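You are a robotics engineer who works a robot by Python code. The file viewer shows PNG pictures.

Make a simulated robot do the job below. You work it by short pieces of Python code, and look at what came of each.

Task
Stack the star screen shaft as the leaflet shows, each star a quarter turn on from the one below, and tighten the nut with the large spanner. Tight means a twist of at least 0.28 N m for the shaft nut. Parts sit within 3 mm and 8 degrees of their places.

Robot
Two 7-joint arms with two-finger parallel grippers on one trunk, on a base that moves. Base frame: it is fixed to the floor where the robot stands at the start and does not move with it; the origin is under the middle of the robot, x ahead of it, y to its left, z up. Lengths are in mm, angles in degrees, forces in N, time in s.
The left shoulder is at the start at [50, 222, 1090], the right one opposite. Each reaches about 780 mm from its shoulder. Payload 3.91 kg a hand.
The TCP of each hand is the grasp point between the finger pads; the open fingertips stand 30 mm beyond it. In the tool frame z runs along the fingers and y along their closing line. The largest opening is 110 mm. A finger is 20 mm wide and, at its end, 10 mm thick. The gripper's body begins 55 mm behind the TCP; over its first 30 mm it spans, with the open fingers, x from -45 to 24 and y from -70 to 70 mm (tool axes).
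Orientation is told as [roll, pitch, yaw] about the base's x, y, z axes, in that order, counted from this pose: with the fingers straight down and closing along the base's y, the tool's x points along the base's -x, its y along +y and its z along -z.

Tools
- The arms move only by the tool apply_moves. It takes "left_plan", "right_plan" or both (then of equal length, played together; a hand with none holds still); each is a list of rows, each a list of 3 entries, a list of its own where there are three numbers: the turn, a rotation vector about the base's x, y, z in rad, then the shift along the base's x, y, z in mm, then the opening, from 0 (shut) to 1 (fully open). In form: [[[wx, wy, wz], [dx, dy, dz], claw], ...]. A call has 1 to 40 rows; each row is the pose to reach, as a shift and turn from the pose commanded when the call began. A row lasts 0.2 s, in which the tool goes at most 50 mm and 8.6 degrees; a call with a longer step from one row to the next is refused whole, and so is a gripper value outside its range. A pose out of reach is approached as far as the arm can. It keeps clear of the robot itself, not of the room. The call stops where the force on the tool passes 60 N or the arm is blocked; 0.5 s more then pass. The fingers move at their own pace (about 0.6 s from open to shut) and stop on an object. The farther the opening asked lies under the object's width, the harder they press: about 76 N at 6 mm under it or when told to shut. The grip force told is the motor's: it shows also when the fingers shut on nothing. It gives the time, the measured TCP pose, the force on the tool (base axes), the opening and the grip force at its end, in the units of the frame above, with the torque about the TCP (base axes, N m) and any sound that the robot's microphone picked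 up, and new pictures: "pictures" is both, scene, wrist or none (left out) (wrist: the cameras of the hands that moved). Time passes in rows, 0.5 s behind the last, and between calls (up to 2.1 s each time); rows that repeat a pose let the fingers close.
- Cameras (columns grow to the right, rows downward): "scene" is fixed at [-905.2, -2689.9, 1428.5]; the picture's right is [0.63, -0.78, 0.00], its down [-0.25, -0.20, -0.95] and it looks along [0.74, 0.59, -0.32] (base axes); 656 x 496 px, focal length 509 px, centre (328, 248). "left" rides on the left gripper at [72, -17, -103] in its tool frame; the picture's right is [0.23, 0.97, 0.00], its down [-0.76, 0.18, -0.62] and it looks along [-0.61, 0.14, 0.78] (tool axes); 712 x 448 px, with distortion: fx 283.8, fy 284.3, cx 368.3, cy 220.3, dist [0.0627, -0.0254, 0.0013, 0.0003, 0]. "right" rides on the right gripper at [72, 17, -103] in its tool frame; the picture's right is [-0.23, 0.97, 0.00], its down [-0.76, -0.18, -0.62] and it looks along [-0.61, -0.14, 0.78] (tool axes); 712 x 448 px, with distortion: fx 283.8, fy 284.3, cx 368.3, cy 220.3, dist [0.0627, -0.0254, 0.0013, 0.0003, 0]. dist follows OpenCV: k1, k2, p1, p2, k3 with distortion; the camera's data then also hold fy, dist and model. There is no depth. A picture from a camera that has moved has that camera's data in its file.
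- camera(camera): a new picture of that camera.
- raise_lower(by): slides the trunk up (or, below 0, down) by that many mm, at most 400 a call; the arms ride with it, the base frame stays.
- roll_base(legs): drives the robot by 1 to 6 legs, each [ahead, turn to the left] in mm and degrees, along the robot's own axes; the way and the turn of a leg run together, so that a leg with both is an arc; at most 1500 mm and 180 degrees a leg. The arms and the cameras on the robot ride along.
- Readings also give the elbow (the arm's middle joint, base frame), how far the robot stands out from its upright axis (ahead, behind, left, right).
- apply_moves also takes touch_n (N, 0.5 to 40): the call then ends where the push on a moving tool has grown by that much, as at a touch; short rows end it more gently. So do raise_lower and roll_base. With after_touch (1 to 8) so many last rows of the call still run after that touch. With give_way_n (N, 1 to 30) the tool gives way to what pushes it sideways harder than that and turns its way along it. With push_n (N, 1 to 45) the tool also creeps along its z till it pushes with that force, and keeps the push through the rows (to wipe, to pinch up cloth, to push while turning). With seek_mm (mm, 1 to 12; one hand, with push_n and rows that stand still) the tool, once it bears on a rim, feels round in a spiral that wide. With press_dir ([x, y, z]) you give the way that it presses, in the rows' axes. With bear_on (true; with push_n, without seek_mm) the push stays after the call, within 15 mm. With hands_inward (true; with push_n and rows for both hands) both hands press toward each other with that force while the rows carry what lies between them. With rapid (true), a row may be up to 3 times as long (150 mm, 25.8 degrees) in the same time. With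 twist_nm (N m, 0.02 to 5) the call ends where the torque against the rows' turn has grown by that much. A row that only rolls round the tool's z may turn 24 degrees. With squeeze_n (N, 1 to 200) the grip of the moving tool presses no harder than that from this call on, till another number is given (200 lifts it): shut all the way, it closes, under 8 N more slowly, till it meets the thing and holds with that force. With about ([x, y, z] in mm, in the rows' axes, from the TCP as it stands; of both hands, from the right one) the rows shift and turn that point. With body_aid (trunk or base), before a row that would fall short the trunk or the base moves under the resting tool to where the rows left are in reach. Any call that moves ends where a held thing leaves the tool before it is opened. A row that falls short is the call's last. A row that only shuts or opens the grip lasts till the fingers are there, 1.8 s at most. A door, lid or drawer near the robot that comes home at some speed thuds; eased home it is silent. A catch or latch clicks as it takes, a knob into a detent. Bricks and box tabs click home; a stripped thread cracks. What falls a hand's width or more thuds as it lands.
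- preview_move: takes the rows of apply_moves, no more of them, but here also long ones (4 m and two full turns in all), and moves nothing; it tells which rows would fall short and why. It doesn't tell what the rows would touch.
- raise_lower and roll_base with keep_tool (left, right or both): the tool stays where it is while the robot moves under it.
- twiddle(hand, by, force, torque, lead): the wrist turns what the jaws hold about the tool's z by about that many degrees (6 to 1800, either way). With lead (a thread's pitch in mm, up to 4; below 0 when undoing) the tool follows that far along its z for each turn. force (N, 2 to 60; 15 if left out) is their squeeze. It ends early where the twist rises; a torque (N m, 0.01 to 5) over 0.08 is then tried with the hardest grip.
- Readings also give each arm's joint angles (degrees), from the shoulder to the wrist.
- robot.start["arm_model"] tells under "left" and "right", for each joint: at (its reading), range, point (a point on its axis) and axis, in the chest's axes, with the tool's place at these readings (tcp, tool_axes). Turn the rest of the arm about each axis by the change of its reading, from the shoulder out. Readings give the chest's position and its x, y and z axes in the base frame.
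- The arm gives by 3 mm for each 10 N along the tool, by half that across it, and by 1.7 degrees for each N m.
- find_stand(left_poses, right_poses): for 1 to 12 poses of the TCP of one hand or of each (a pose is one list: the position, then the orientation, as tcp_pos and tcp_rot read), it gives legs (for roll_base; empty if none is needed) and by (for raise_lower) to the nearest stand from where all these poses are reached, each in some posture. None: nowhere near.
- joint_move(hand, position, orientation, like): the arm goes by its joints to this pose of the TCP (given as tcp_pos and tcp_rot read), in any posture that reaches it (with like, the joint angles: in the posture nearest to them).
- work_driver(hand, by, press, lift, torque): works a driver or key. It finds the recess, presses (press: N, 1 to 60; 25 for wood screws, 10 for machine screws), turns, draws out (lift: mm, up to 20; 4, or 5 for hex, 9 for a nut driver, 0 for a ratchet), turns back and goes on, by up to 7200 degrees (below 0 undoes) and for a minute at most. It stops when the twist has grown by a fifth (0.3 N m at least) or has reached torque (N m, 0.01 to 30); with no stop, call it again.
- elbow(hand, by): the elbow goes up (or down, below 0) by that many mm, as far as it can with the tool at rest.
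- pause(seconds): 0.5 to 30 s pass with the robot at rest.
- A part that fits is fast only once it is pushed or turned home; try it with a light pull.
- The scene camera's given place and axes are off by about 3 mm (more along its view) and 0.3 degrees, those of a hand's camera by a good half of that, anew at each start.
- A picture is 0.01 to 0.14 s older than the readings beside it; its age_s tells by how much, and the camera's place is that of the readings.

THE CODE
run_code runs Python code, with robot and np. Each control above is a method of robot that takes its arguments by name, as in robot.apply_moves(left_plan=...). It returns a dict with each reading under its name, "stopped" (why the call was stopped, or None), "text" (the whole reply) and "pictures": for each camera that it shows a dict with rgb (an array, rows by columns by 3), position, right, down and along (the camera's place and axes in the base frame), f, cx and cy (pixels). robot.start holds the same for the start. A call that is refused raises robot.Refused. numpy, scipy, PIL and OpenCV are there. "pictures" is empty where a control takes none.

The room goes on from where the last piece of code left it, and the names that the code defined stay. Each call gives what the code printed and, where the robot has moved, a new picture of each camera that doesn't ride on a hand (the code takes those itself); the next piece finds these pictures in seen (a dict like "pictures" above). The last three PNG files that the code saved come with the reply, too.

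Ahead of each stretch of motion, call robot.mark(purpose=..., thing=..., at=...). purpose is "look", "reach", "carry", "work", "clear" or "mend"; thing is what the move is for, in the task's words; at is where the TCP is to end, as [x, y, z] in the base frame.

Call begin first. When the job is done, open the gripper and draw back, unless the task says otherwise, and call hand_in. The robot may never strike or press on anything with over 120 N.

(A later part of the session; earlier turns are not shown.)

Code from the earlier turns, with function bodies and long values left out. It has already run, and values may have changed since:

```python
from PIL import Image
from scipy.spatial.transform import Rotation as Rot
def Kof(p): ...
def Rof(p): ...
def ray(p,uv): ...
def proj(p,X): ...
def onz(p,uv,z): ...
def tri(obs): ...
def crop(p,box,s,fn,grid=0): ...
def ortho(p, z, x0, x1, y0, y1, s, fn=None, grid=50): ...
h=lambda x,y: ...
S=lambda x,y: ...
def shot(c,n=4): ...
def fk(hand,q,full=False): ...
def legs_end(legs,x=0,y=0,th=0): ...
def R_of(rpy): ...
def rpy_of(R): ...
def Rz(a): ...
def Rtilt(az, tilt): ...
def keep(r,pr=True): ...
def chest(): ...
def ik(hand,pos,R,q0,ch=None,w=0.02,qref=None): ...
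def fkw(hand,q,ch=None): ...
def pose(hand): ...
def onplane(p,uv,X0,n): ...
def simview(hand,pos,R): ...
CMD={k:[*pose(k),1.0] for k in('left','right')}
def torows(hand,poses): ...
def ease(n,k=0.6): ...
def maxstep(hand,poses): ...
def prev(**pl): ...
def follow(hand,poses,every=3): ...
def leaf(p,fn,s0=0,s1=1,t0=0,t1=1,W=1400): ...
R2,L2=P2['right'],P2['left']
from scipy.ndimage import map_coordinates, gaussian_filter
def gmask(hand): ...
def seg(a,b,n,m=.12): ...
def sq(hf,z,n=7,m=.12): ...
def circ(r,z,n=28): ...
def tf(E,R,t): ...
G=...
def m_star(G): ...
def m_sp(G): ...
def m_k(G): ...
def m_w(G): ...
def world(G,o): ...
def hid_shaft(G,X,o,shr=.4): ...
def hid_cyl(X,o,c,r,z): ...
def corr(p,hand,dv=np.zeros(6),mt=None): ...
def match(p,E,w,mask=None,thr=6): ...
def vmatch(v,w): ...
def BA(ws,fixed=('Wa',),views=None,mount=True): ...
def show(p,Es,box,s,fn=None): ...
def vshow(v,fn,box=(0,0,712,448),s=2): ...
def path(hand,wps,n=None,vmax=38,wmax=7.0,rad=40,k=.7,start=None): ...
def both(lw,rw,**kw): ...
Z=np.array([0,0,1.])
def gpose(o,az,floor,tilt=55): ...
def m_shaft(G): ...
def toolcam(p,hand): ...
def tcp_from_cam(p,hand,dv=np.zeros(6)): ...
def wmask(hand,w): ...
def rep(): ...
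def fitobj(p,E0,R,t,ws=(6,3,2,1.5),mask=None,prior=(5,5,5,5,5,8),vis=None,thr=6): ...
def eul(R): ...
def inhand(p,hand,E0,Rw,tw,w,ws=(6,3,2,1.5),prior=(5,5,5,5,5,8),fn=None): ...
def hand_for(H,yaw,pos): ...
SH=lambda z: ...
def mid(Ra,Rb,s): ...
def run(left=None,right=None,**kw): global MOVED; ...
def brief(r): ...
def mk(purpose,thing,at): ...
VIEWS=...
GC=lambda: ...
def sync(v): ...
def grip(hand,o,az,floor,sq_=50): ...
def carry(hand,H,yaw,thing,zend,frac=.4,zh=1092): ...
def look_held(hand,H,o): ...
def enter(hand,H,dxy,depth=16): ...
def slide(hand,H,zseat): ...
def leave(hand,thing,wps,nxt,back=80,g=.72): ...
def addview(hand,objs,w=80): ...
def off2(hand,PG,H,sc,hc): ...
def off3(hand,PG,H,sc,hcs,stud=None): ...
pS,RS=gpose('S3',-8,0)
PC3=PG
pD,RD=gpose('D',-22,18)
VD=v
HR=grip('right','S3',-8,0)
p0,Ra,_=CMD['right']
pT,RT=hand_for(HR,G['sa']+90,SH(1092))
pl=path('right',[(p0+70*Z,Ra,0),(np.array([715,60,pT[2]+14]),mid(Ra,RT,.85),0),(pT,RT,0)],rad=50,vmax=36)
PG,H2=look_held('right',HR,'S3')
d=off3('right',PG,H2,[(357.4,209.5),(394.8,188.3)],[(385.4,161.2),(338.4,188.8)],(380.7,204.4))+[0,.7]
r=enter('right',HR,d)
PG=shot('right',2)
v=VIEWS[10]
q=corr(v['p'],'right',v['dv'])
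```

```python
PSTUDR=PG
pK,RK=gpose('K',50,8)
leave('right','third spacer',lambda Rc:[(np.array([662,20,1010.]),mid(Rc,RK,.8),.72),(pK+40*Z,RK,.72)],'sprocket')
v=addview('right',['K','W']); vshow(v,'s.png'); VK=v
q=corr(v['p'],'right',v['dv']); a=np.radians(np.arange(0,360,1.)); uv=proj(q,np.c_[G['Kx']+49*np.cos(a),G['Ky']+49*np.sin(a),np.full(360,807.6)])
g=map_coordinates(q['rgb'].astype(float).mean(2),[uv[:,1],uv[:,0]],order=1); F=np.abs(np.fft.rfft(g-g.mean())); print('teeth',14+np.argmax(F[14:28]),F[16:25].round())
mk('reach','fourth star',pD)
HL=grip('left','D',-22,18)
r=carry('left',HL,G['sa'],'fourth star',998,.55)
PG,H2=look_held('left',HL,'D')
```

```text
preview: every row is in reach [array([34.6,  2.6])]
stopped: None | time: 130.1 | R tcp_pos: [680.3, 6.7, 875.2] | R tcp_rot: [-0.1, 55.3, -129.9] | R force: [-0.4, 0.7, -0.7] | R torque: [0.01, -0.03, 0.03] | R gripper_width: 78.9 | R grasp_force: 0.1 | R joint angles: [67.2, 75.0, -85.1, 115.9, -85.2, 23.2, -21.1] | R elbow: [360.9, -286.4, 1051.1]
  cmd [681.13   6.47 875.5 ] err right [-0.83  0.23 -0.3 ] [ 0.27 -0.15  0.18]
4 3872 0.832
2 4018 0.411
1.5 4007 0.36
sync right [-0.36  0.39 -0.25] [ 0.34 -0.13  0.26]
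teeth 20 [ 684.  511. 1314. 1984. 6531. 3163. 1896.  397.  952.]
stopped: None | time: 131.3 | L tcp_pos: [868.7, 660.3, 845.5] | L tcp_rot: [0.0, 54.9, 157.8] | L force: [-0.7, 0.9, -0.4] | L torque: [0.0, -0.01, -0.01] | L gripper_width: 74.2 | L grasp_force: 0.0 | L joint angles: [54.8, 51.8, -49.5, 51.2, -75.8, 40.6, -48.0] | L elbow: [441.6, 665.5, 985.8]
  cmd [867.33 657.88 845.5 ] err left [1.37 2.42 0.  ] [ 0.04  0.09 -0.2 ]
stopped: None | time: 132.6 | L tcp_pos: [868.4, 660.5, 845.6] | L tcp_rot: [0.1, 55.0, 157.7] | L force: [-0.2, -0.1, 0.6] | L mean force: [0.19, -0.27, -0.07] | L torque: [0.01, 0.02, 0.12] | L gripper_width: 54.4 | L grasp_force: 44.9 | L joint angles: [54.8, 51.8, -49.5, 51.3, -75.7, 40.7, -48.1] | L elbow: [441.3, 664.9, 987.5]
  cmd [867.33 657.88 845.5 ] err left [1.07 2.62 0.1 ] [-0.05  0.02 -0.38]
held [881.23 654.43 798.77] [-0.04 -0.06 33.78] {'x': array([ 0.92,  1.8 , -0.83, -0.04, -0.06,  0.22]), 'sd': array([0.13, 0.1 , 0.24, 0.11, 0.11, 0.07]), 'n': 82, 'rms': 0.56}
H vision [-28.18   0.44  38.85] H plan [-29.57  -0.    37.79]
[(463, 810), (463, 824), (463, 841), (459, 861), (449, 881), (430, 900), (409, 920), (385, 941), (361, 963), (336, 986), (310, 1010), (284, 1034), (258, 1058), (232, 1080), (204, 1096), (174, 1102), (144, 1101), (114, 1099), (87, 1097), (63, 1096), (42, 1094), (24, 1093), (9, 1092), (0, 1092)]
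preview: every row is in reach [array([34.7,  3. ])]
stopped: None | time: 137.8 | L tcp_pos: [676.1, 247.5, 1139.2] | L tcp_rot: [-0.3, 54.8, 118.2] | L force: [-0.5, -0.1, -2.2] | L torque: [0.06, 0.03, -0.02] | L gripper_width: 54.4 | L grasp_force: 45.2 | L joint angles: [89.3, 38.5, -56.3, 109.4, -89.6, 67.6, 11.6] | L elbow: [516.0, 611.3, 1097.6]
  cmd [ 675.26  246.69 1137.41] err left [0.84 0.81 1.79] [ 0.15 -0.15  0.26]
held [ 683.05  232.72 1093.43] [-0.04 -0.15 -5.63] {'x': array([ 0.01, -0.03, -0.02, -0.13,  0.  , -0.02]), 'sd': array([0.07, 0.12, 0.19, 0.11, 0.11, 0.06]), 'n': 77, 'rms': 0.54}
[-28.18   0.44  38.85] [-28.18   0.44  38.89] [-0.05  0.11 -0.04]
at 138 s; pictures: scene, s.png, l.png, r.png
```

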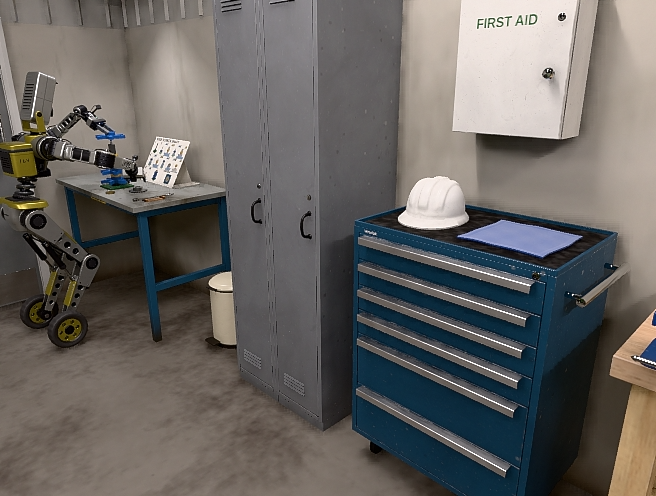

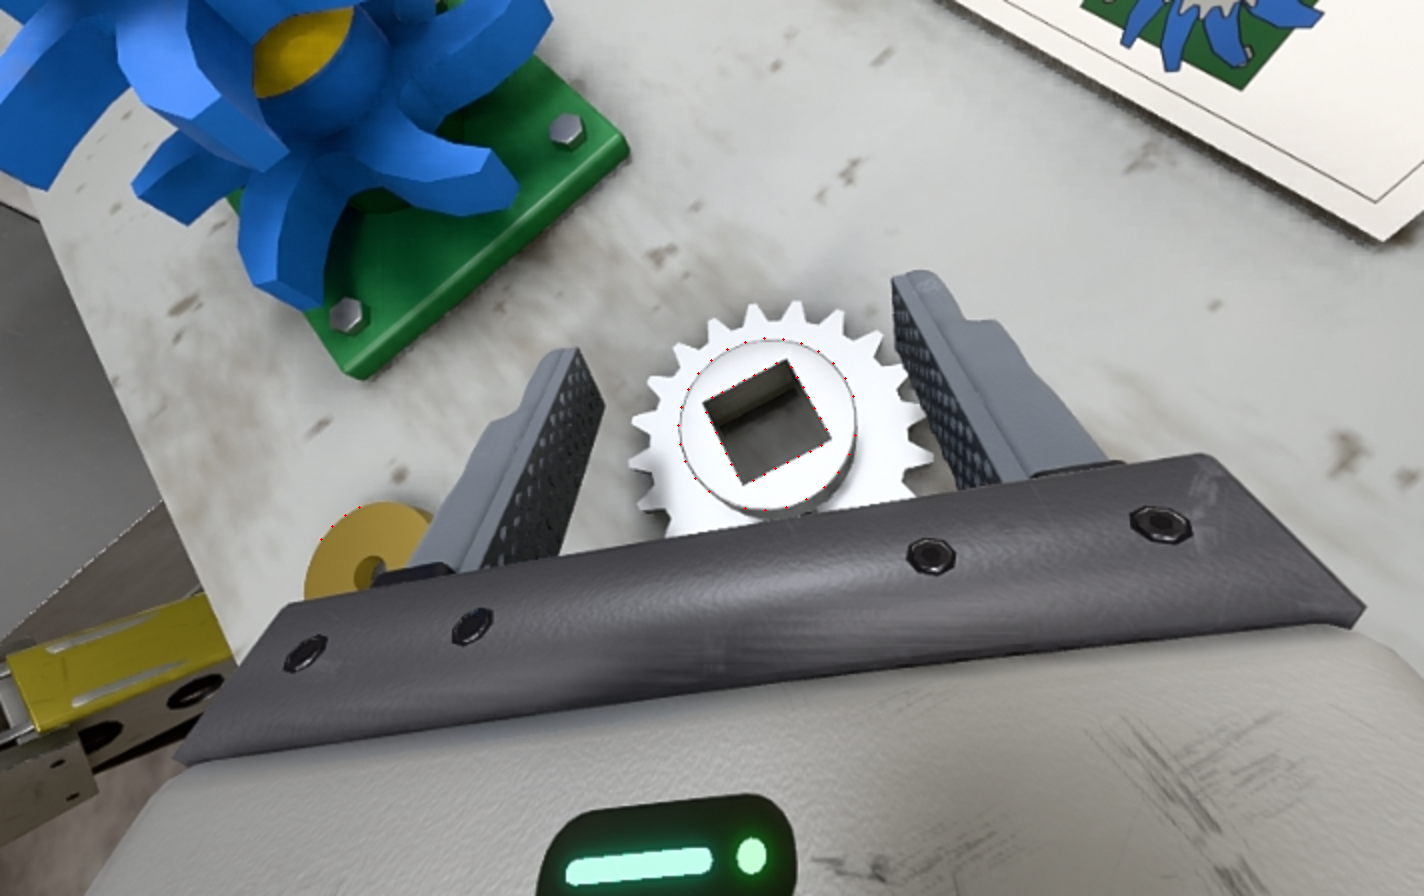

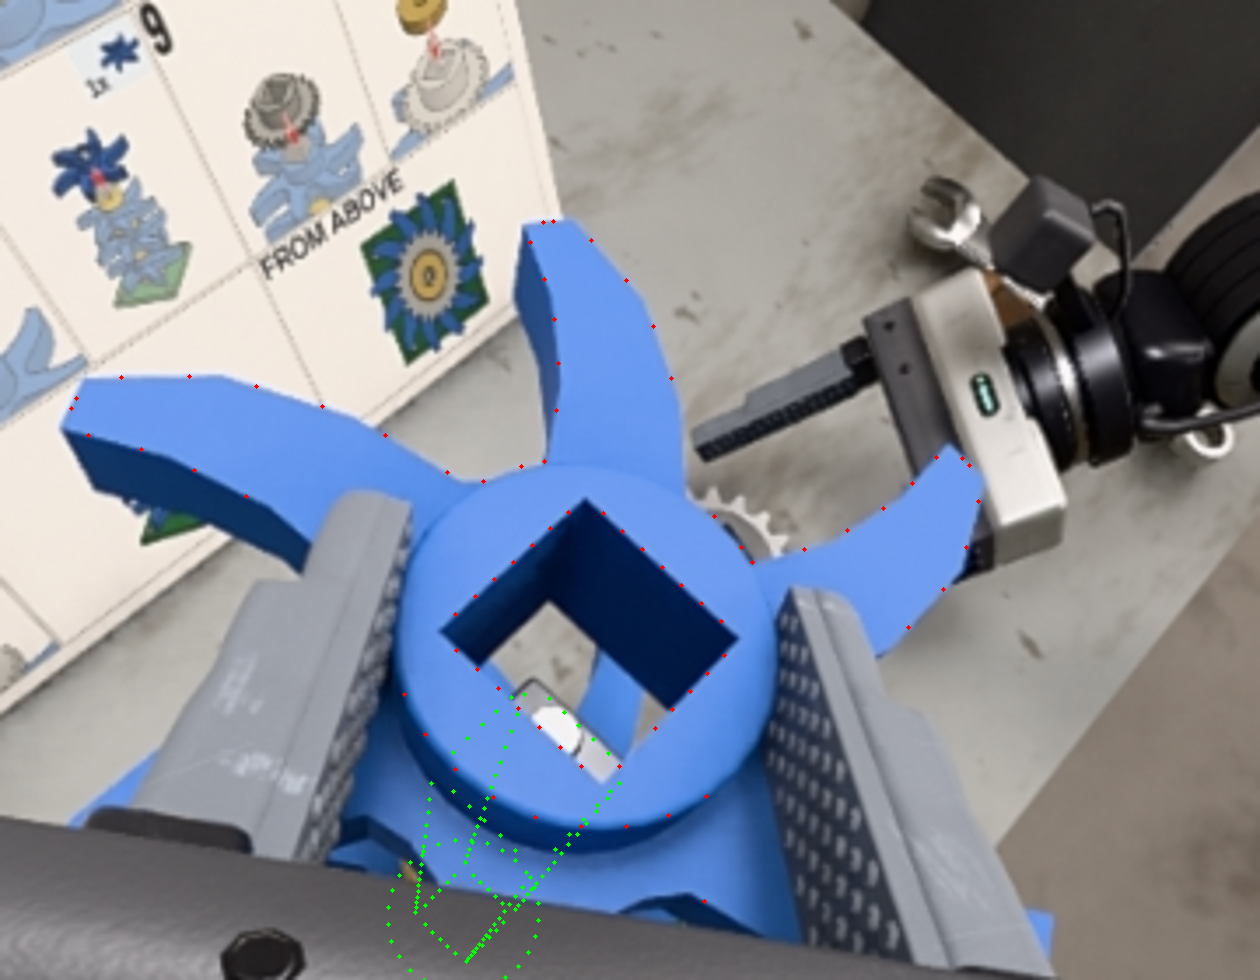

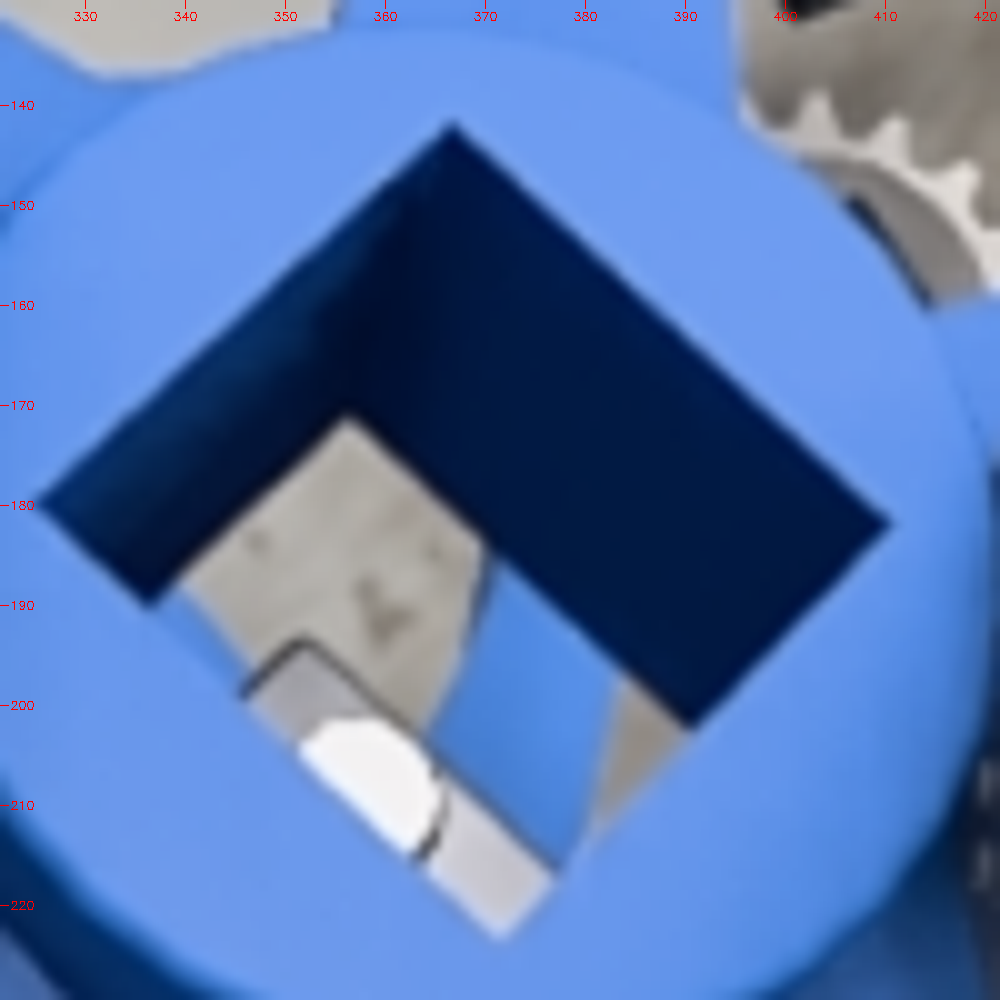

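```python
d=off3('left',PG,H2,[(351.8,192.7)],[(356.3,170.7)],(357.7,208.3))+[-.3,.5]; print(d)
assert np.linalg.norm(d)<3
r=enter('left',HL,d)
if not r['stopped']: slide('left',HL,998)
PG=shot('left',4); crop(PG,(0,0,712,448),2,'l.png'); PSTUD2=PG
q=corr(VD['p'],'left',VD['dv'])
Image.fromarray(np.hstack([ortho(q,z,1025,1085,570,630,8,None,10) for z in(799.6,808,811)])).save('s.png')
ortho(corr(PC3,'left'),790,150,750,-150,550,1.6,'r.png');
```

```text
shaft [[681.78 232.31]
 [682.33 231.51]] hole [[683.37 232.66]
 [683.05 232.72]]
[-1.45 -0.28]
stopped: stopped in row 9 (left hand): the force on the tool changed by as much as was asked; the commanded pose now lies on the row's line, as far along as the tool got | time: 140.5 | L tcp_pos: [674.7, 248.6, 1100.7] | L tcp_rot: [-0.7, 55.6, 117.9] | L force: [1.0, -1.2, 0.1] | L torque: [0.0, -0.07, 0.04] | L gripper_width: 54.4 | L grasp_force: 44.9 | L joint angles: [83.9, 41.0, -57.7, 114.0, -94.0, 63.2, 12.1] | L elbow: [506.6, 623.9, 1071.1]
  cmd [ 673.81  246.41 1100.71] err left [ 0.89  2.19 -0.01] [-0.45 -0.72  0.29]
at 140 s; pictures: scene, l.png, s.png, r.png
```

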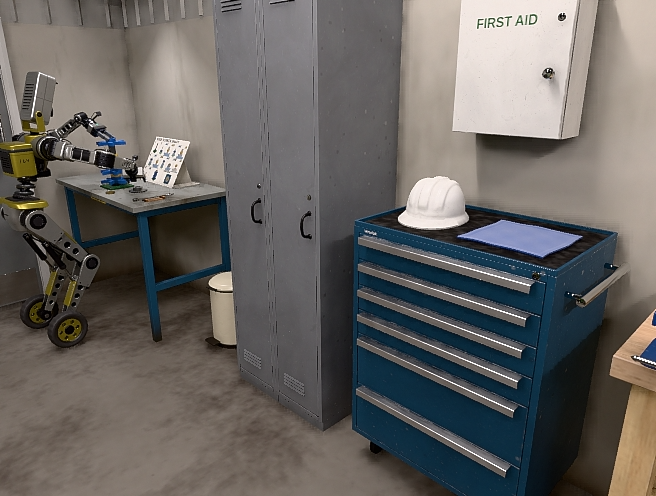

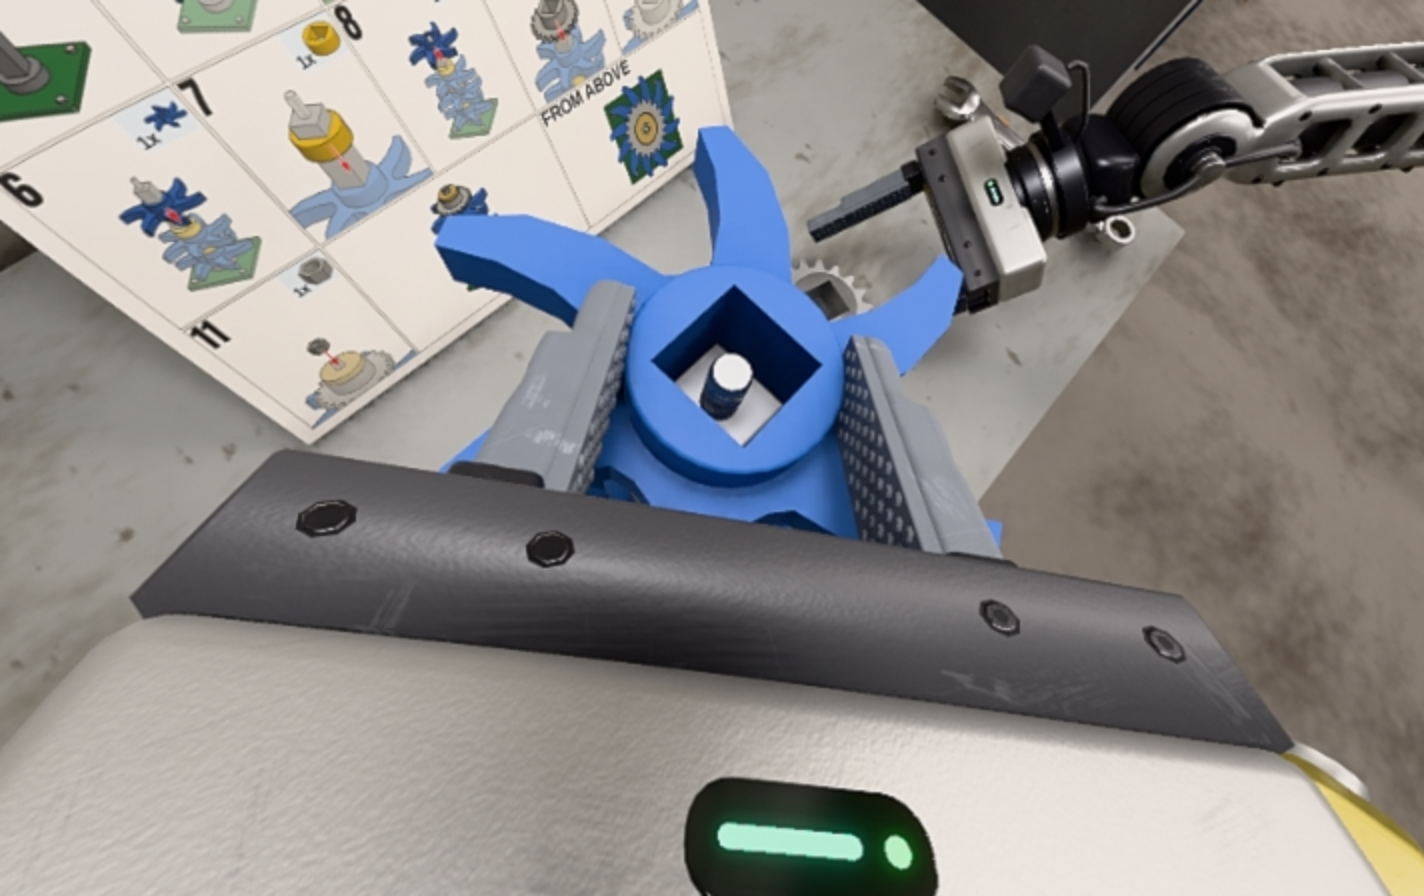

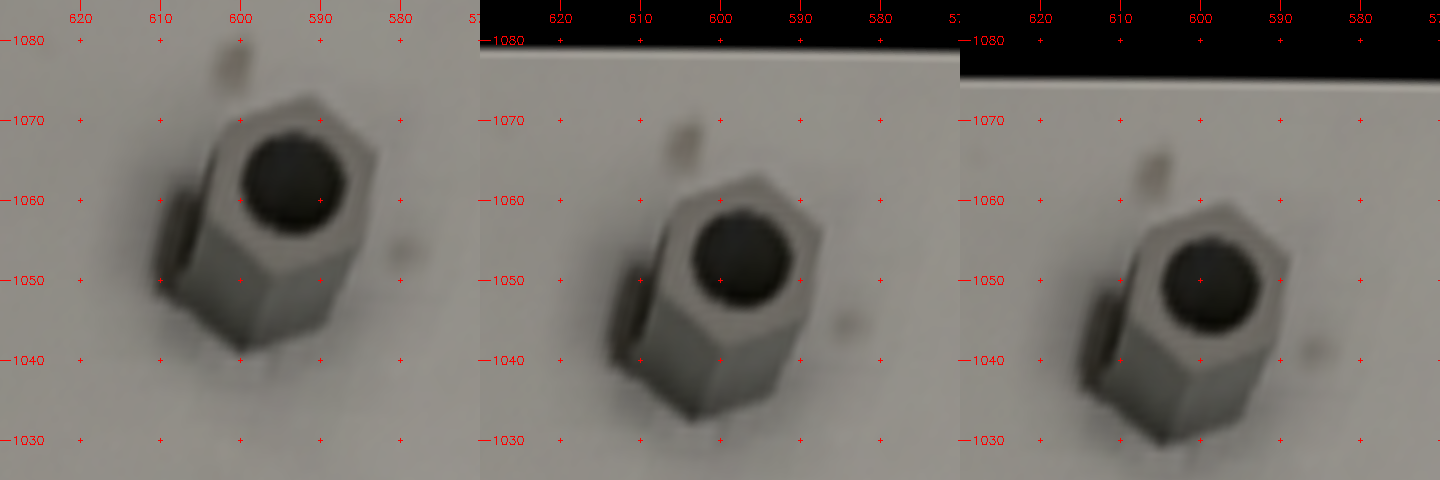

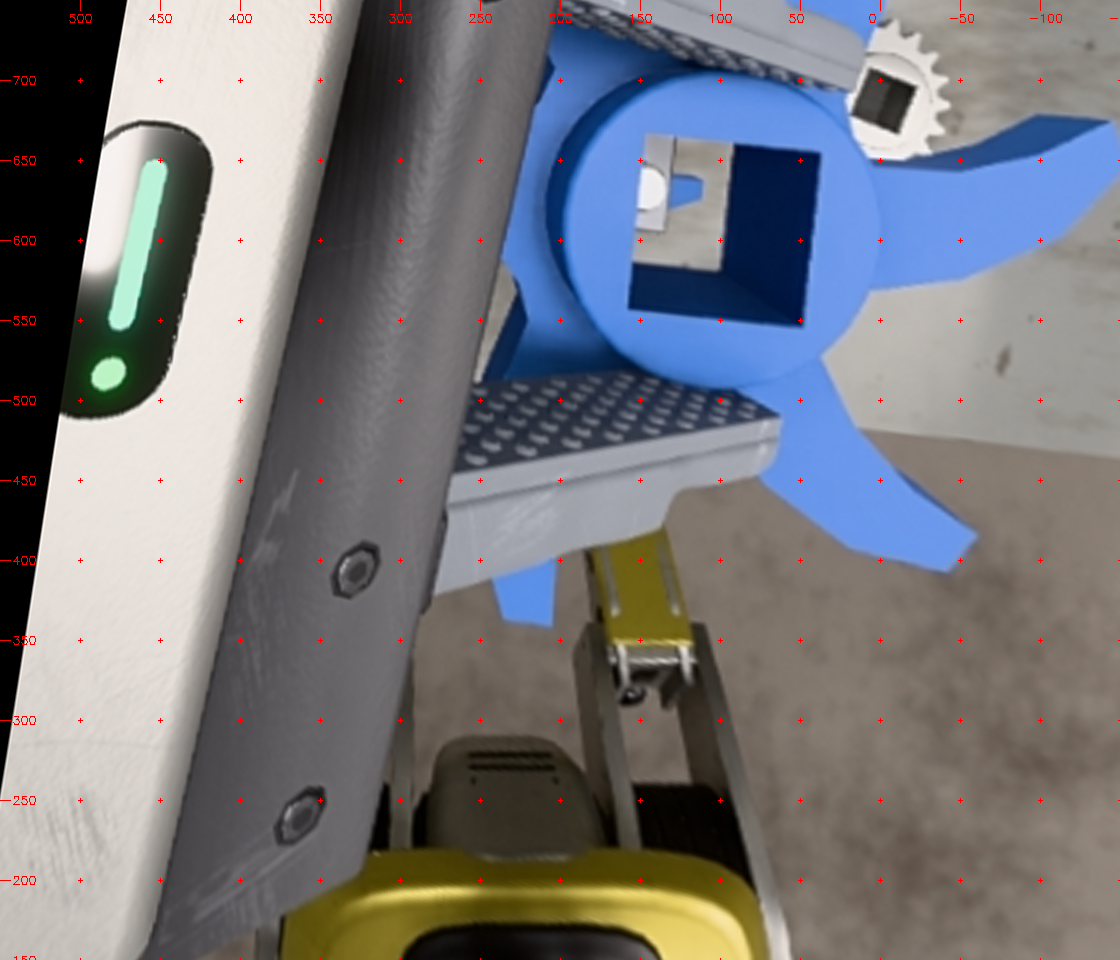

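```python
PG,H2=look_held('left',HL,'D')
```

```text
held [ 681.04  233.51 1054.35] [-0.57 -0.67 -5.72] {'x': array([-0.03, -0.03, -0.  , -0.1 ,  0.01, -0.01]), 'sd': array([0.07, 0.13, 0.2 , 0.12, 0.12, 0.07]), 'n': 76, 'rms': 0.6}
[-28.18   0.44  38.85] [-28.18   0.47  38.87] [-0.04  0.08 -0.04]
at 140 s; pictures: l.png, r.png
```

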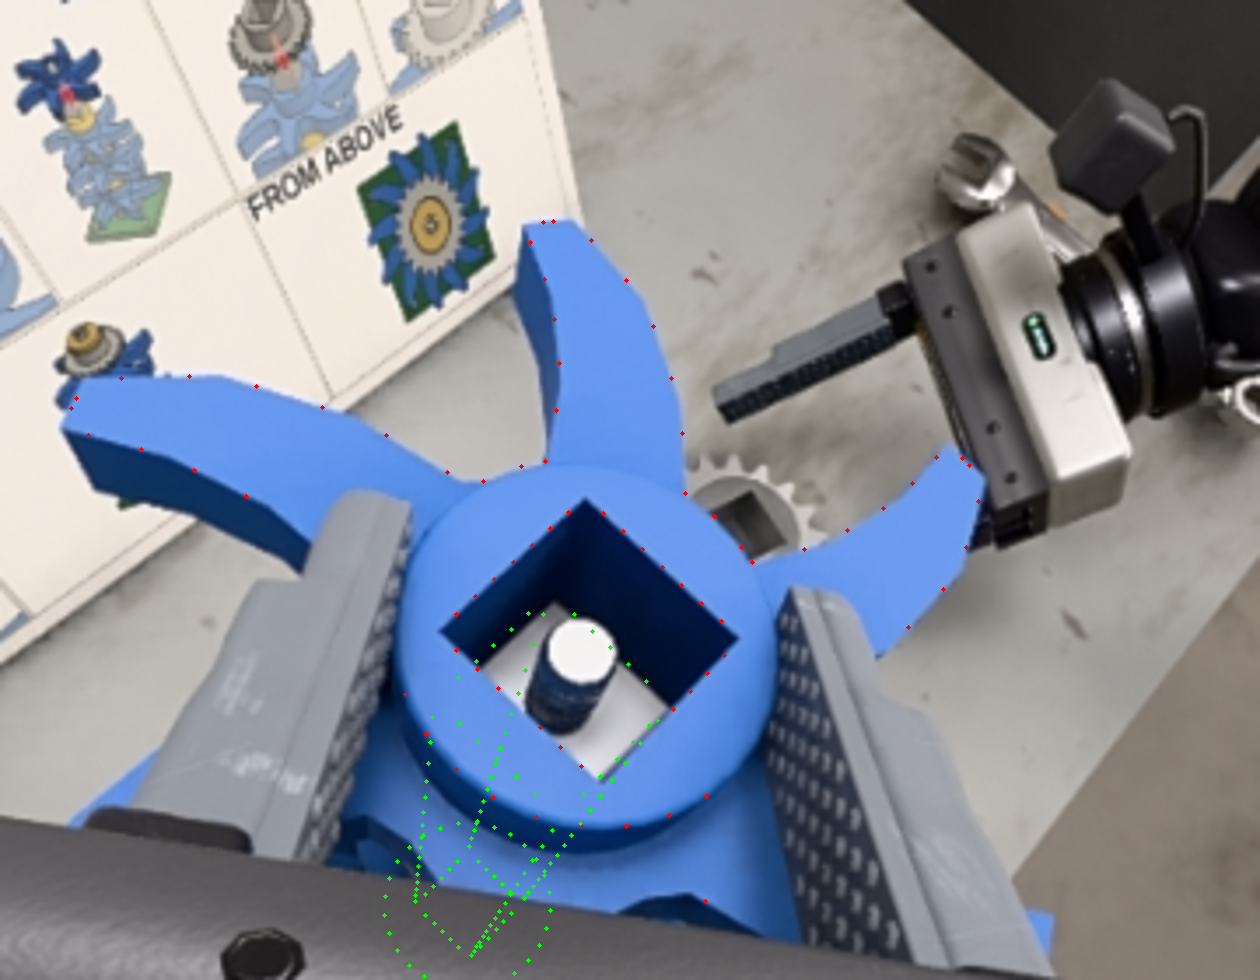

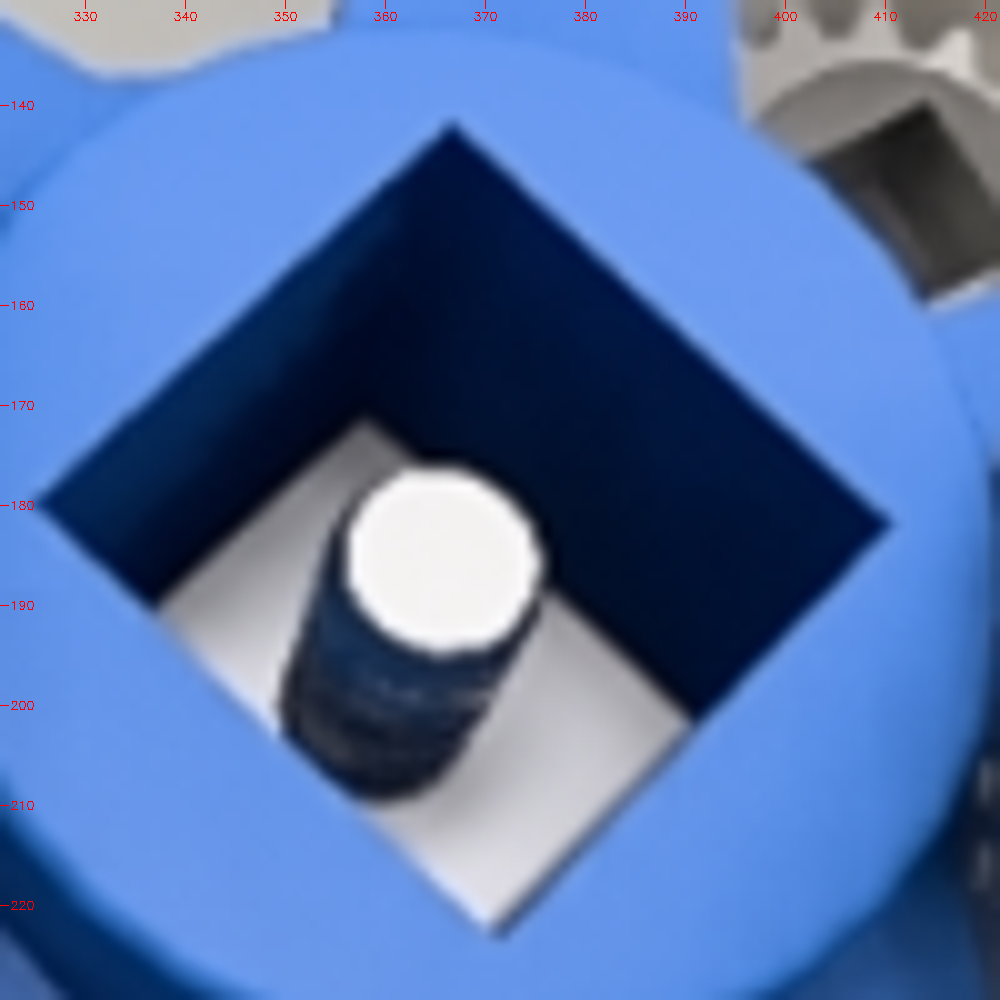

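```python
p,R,_=CMD['left']; c=p+R@HL[1]; R=Rot.from_rotvec(np.radians([.25,.3,0])).as_matrix()@R; pc=c+np.array([.6,-.7,0])-R@HL[1]
r=run(left=[(pc-d*Z,R,0) for d in (.5,4,9,14,20)],touch_n=12)
if not r['stopped']: slide('left',HL,998)
PG=shot('left',4); crop(PG,(0,0,712,448),2,'l.png'); PSTUD2=PG
G.update(Nx=1052.2,Ny=597.7,Na=-11.)
def P6(p,R): return [float(x) for x in p]+[float(x) for x in rpy_of(R)]
for az in(-71,-11,49):
    print(az,robot.find_stand(left_poses=[P6([1052,598,831],Rtilt(az,0)),P6([1052,598,880],Rtilt(az,0))])['text'])
print(robot.find_stand(left_poses=[P6([1052,598,831],Rtilt(-11,0)),P6([682,233,1115],Rtilt(-90,0))])['text'])
```

```text
stopped: None | time: 141.9 | L tcp_pos: [674.0, 245.6, 1081.2] | L tcp_rot: [-0.3, 54.6, 117.9] | L force: [2.1, 1.3, -1.0] | L torque: [0.06, -0.12, -0.03] | L gripper_width: 54.4 | L grasp_force: 45.1 | L joint angles: [82.0, 41.1, -58.8, 114.5, -95.1, 62.4, 11.4] | L elbow: [507.0, 623.3, 1064.8]
  cmd [ 674.64  245.52 1080.8 ] err left [-0.64  0.08  0.4 ] [ 0.07 -0.35 -0.05]
stopped: None | time: 142.7 | L tcp_pos: [674.7, 248.4, 1050.8] | L tcp_rot: [-0.1, 54.7, 117.9] | L force: [2.4, -0.1, -1.8] | L torque: [0.05, -0.11, 0.01] | L gripper_width: 54.4 | L grasp_force: 45.5 | L joint angles: [77.7, 42.6, -60.4, 116.5, -98.4, 59.1, 10.8] | L elbow: [502.1, 628.7, 1048.4]
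  cmd [ 675.23  245.52 1049.5 ] err left [-0.53  2.88  1.3 ] [-0.07 -0.3  -0.21]
stopped: stopped in row 5 (left hand): the force on the tool changed by as much as was asked; the commanded pose now lies on the row's line, as far along as the tool got | time: 144.3 | L tcp_pos: [675.4, 246.2, 1043.6] | L tcp_rot: [-0.1, 55.0, 118.0] | L force: [0.6, -0.3, 0.3] | L torque: [-0.01, -0.03, 0.0] | L gripper_width: 54.4 | L grasp_force: 45.0 | L joint angles: [76.6, 42.8, -60.6, 116.9, -99.5, 58.1, 10.8] | L elbow: [497.0, 627.5, 1043.2]
  cmd [ 675.23  245.52 1043.6 ] err left [ 0.17  0.68 -0.  ] [-0.33 -0.44 -0.11]
seat [682.11 232.47 998.1 ] want 998
-71 legs: [[0.0, 63.4], [335.4, 0.0], [0.0, -123.4]]
by: -200.0
-11 legs: [[0.0, 63.4], [335.4, 0.0], [0.0, -123.4]]
by: -200.0
49 legs: [[0.0, 63.4], [335.4, 0.0], [0.0, -123.4]]
by: -200.0
legs: [[0.0, 71.6], [237.2, 0.0], [0.0, -131.6]]
by: 0.0
at 144 s; pictures: scene, l.png
```

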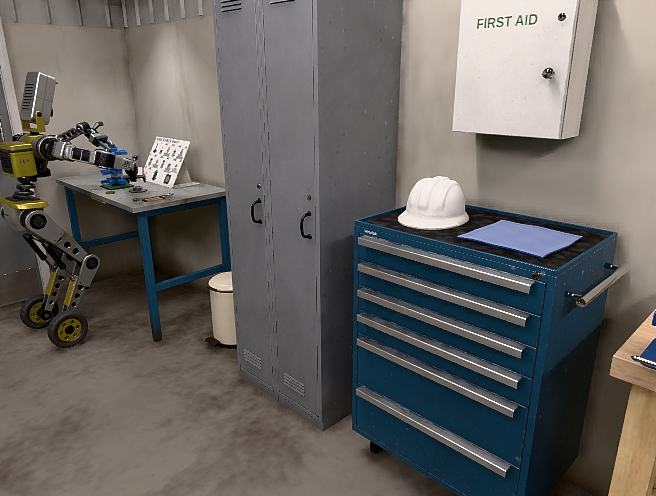

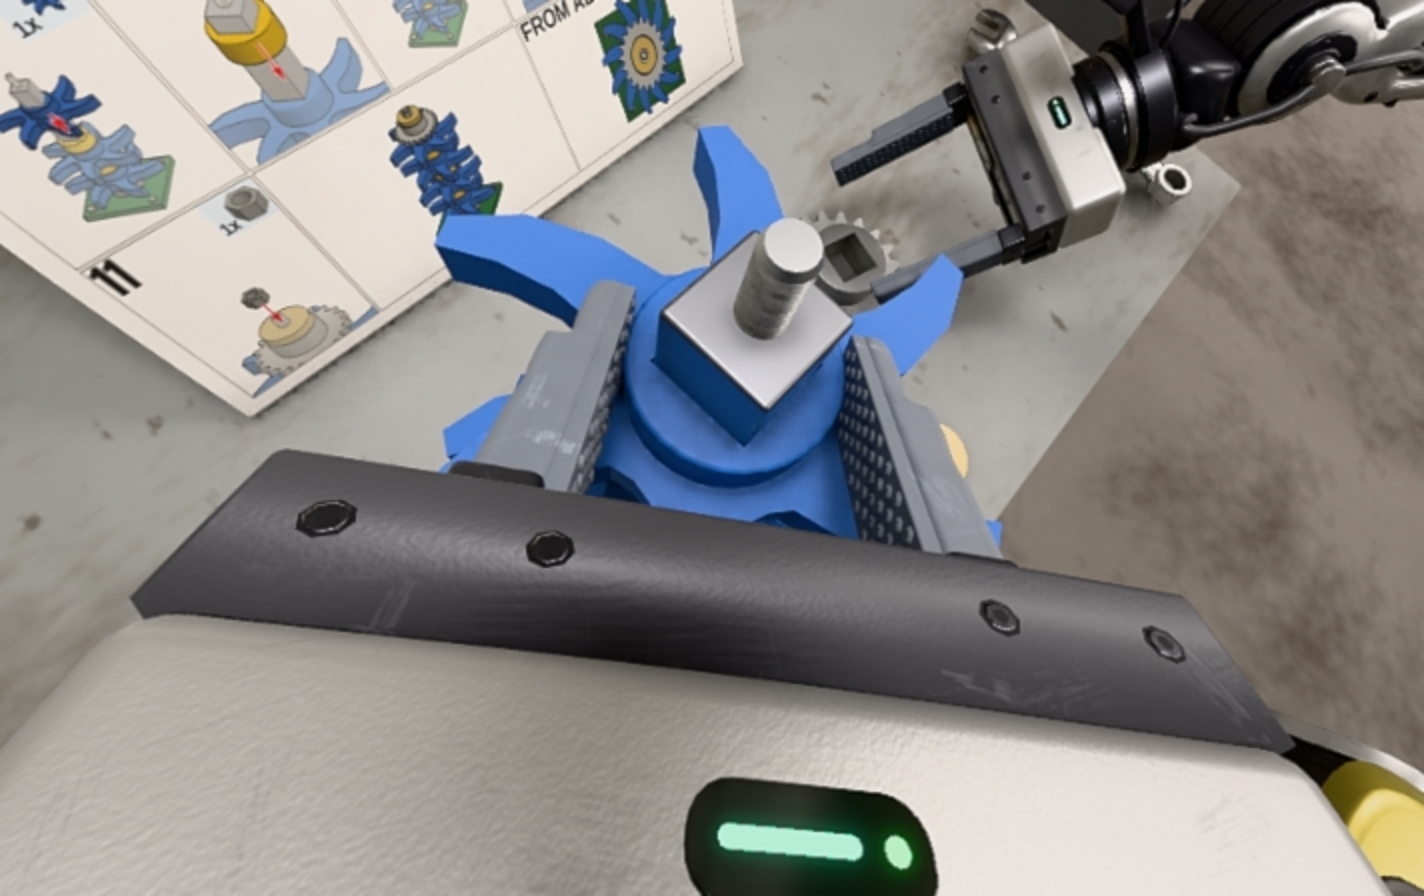

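```python
print('far corner',onz(corr(R2,'right'),h(447,257),799.6),onz(corr(R2,'right'),h(525,272),799.6))
pc,Rc,_=CMD['left']; pW=np.array([770,520,1040.]); RW=Rtilt(-55,20)
pl=path('left',[(pc-55*Rc[:,2],Rc,.72),(pW,RW,.45)],vmax=36,start=[pc,Rc,.72])
r=prev(left=pl); assert 'every row' in r['text']
mk('clear','fourth star',pW); r=run(left=[(pc,Rc,.72)]+pl)
PX=shot('left',3); crop(PX,(0,0,712,448),1.5,'s.png')
mk('reach','sprocket',pK)
HR=grip('right','K',50,8,70)
p0,Ra,_=CMD['right']; pT,RT=hand_for(HR,G['sa']+90,SH(1092))
pl=path('right',[(p0+70*Z,Ra,0),(np.array([678,55,pT[2]+14]),mid(Ra,RT,.8),0),(pT,RT,0)],rad=55,vmax=34)
print([(p+R@HR[1]).round().astype(int).tolist() for p,R,g in pl])
r=prev(right=pl); assert 'every row' in r['text']
mk('carry','sprocket',hand_for(HR,G['sa']+90,SH(1034))[0]); r=run(right=pl)
PG,H2=look_held('right',HR,'K')
```

```text
far corner [1171.91  755.23  799.6 ] [1143.99  570.2   799.6 ]
preview: every row is in reach [array([35.7,  4.7])]
stopped: None | time: 147.6 | L tcp_pos: [770.4, 519.9, 1041.1] | L tcp_rot: [0.1, 20.0, 125.1] | L force: [-0.2, -0.1, 0.3] | L torque: [0.03, 0.01, -0.03] | L gripper_width: 49.8 | L grasp_force: 0.0 | L joint angles: [89.9, 48.6, -62.7, 72.4, -88.1, 98.7, -29.8] | L elbow: [481.3, 654.0, 1096.7]
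  cmd [ 770.  520. 1040.] err left [ 0.4 -0.1  1.1] [-0.05  0.08  0.07]
stopped: None | time: 148.8 | R tcp_pos: [681.1, 6.8, 835.4] | R tcp_rot: [-0.1, 55.3, -129.9] | R force: [0.6, 0.5, 1.5] | R torque: [-0.01, 0.02, 0.02] | R gripper_width: 72.9 | R grasp_force: 0.0 | R joint angles: [62.3, 72.6, -86.6, 112.4, -84.6, 18.4, -25.9] | R elbow: [367.8, -278.3, 1040.3]
  cmd [681.21   6.5  835.5 ] err right [-0.11  0.3  -0.1 ] [ 0.27 -0.15  0.18]
stopped: None | time: 149.8 | R tcp_pos: [681.0, 6.9, 835.6] | R tcp_rot: [0.0, 55.3, -129.9] | R force: [0.1, 0.3, 0.4] | R mean force: [0.08, -0.46, -0.09] | R torque: [-0.01, 0.05, 0.08] | R gripper_width: 54.8 | R grasp_force: 75.7 | R joint angles: [62.4, 72.6, -86.6, 112.5, -84.9, 18.4, -25.6] | R elbow: [367.8, -278.3, 1040.3]
  cmd [681.21   6.5  835.5 ] err right [-0.21  0.4   0.1 ] [ 0.23 -0.19  0.1 ]
held [689.88  18.64 799.06] [  0.02  -0.07 -22.08] {'x': array([-0.33,  1.42, -0.54,  0.02, -0.07, -0.12]), 'sd': array([0.11, 0.16, 0.24, 0.18, 0.19, 0.31]), 'n': 47, 'rms': 0.48}
H vision [-22.71  -0.7   33.02] H plan [-21.38  -0.    32.06]
[[690, 18, 807], [690, 18, 820], [690, 18, 836], [690, 18, 853], [689, 19, 870], [688, 22, 886], [687, 26, 901], [685, 30, 917], [684, 34, 934], [682, 38, 952], [680, 41, 970], [678, 45, 989], [676, 49, 1007], [674, 52, 1026], [673, 55, 1045], [671, 58, 1064], [669, 62, 1082], [669, 71, 1094], [670, 88, 1101], [671, 110, 1102], [673, 134, 1100], [675, 157, 1098], [677, 178, 1097], [679, 196, 1095], [680, 212, 1094], [681, 224, 1093], [682, 233, 1092]]
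preview: right hand would fall short: row 20, 21, 22, 23, 24, 25, 26, 27 (row 20: joint 6 at its end (1 is at the shoulder); short by 21.0 mm and 3.0 degrees; no clear posture reaches the last pose from here; it does with the base 100.0 mm ahead and 0.0 to the left; it does with the tool turned by [16.0, -7.0, -25.0] degrees about the base axes; with body_aid the robot looks for a place from which the rows are in reach) [array([25.7,  6.8])]
Traceback (most recent call last):
  File "code48", line 13, in <module>
    r=prev(right=pl); assert 'every row' in r['text']
                             ^^^^^^^^^^^^^^^^^^^^^^^^
AssertionError
at 150 s; pictures: scene, s.png, r.png
```

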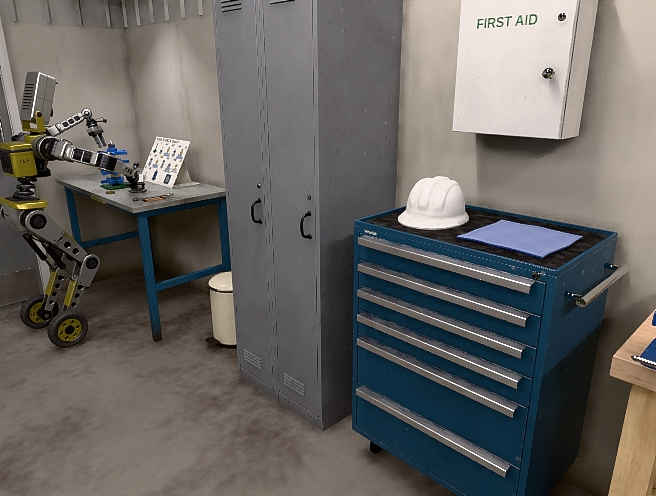

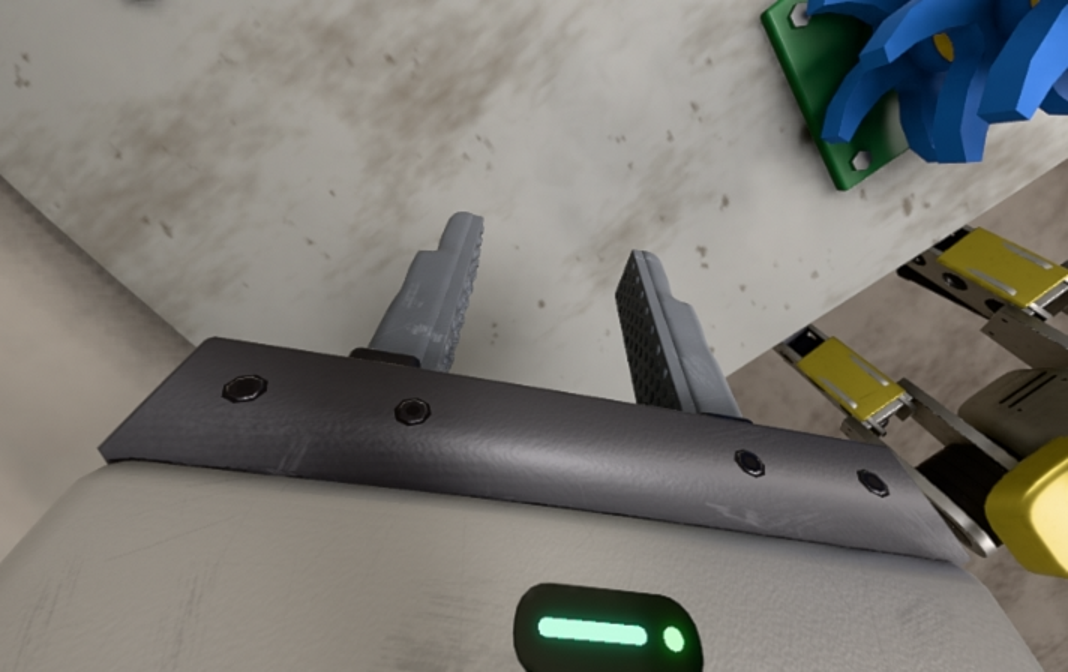

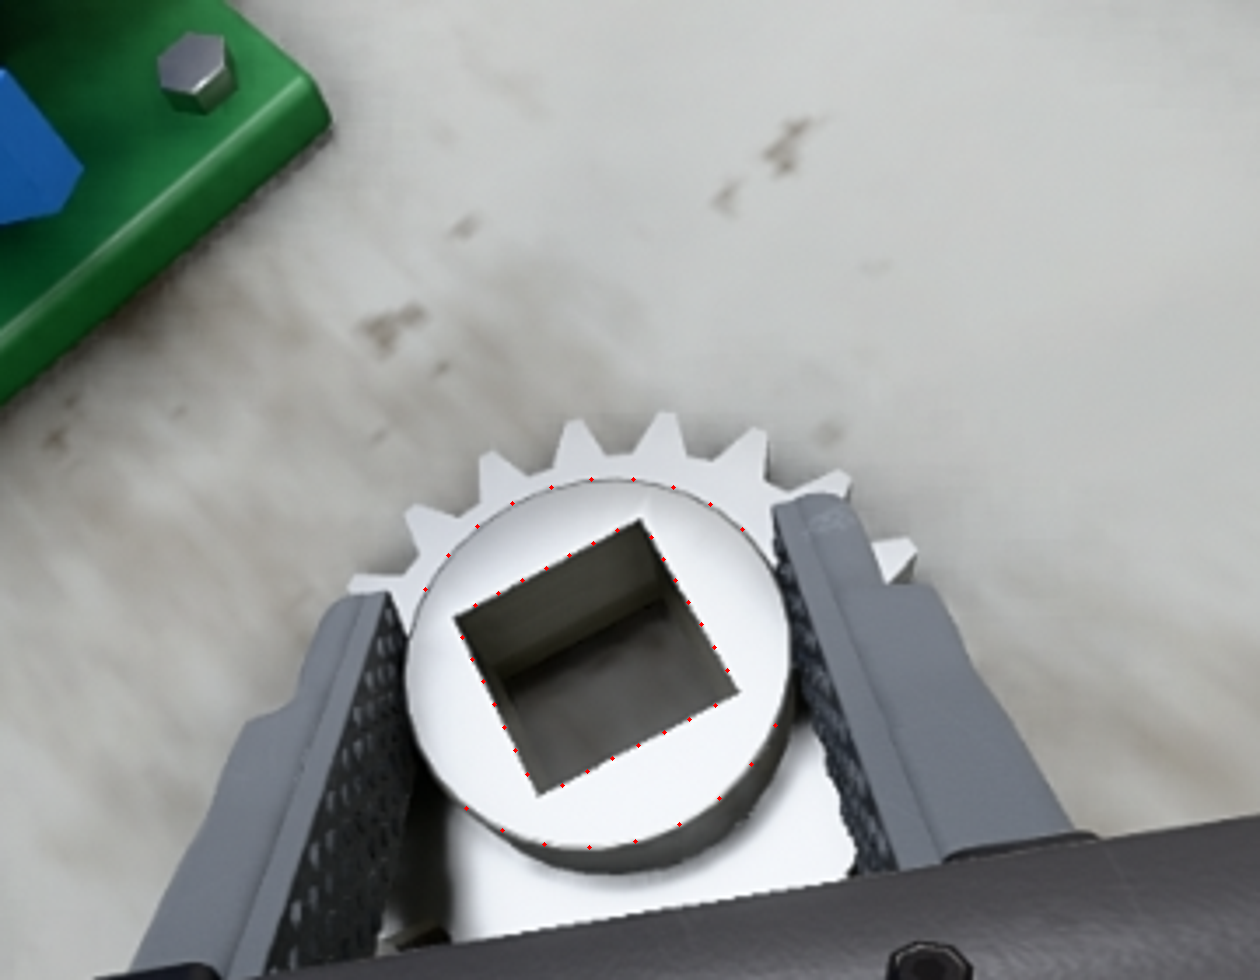

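```python
p0,Ra,_=CMD['right']; pT,RT=hand_for(HR,G['sa'],SH(1092))
pl=path('right',[(p0+70*Z,Ra,0),(np.array([678,55,pT[2]+14]),mid(Ra,RT,.8),0),(pT,RT,0)],rad=55,vmax=34)
print([(p+R@HR[1]).round().astype(int).tolist() for p,R,g in pl])
r=prev(right=pl); assert 'every row' in r['text']
mk('carry','sprocket',hand_for(HR,G['sa'],SH(1034))[0]); r=run(right=pl)
PG,H2=look_held('right',HR,'K')
```

```text
[[690, 18, 808], [690, 18, 823], [690, 18, 843], [690, 19, 866], [689, 23, 892], [688, 29, 921], [688, 35, 952], [687, 42, 984], [686, 49, 1017], [685, 56, 1050], [684, 67, 1078], [684, 85, 1095], [683, 109, 1102], [683, 138, 1100], [683, 164, 1098], [683, 188, 1096], [682, 207, 1094], [682, 223, 1093], [682, 233, 1092]]
preview: every row is in reach [array([33.9,  1.8])]
stopped: None | time: 154.0 | R tcp_pos: [677.6, 221.3, 1128.3] | R tcp_rot: [0.3, 55.2, -113.4] | R force: [-0.8, -0.6, -5.5] | R torque: [-0.06, 0.02, 0.01] | R gripper_width: 54.8 | R grasp_force: 76.3 | R joint angles: [100.8, 38.3, -73.8, 106.3, -80.1, 54.0, 5.9] | R elbow: [510.0, -174.9, 1140.1]
  cmd [ 677.18  219.49 1129.48] err right [ 0.42  1.81 -1.18] [-0.11 -0.13 -0.09]
held [ 682.68  233.63 1091.52] [ 0.18 -0.57 -6.  ] {'x': array([ 0.09,  0.1 , -0.04,  0.17, -0.25, -0.07]), 'sd': array([0.16, 0.2 , 0.21, 0.3 , 0.37, 0.32]), 'n': 46, 'rms': 0.42}
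[-22.71  -0.7   33.02] [-22.68  -0.65  33.15] [-0.15  0.26 -0.09]
at 154 s; pictures: scene, l.png, r.png
```

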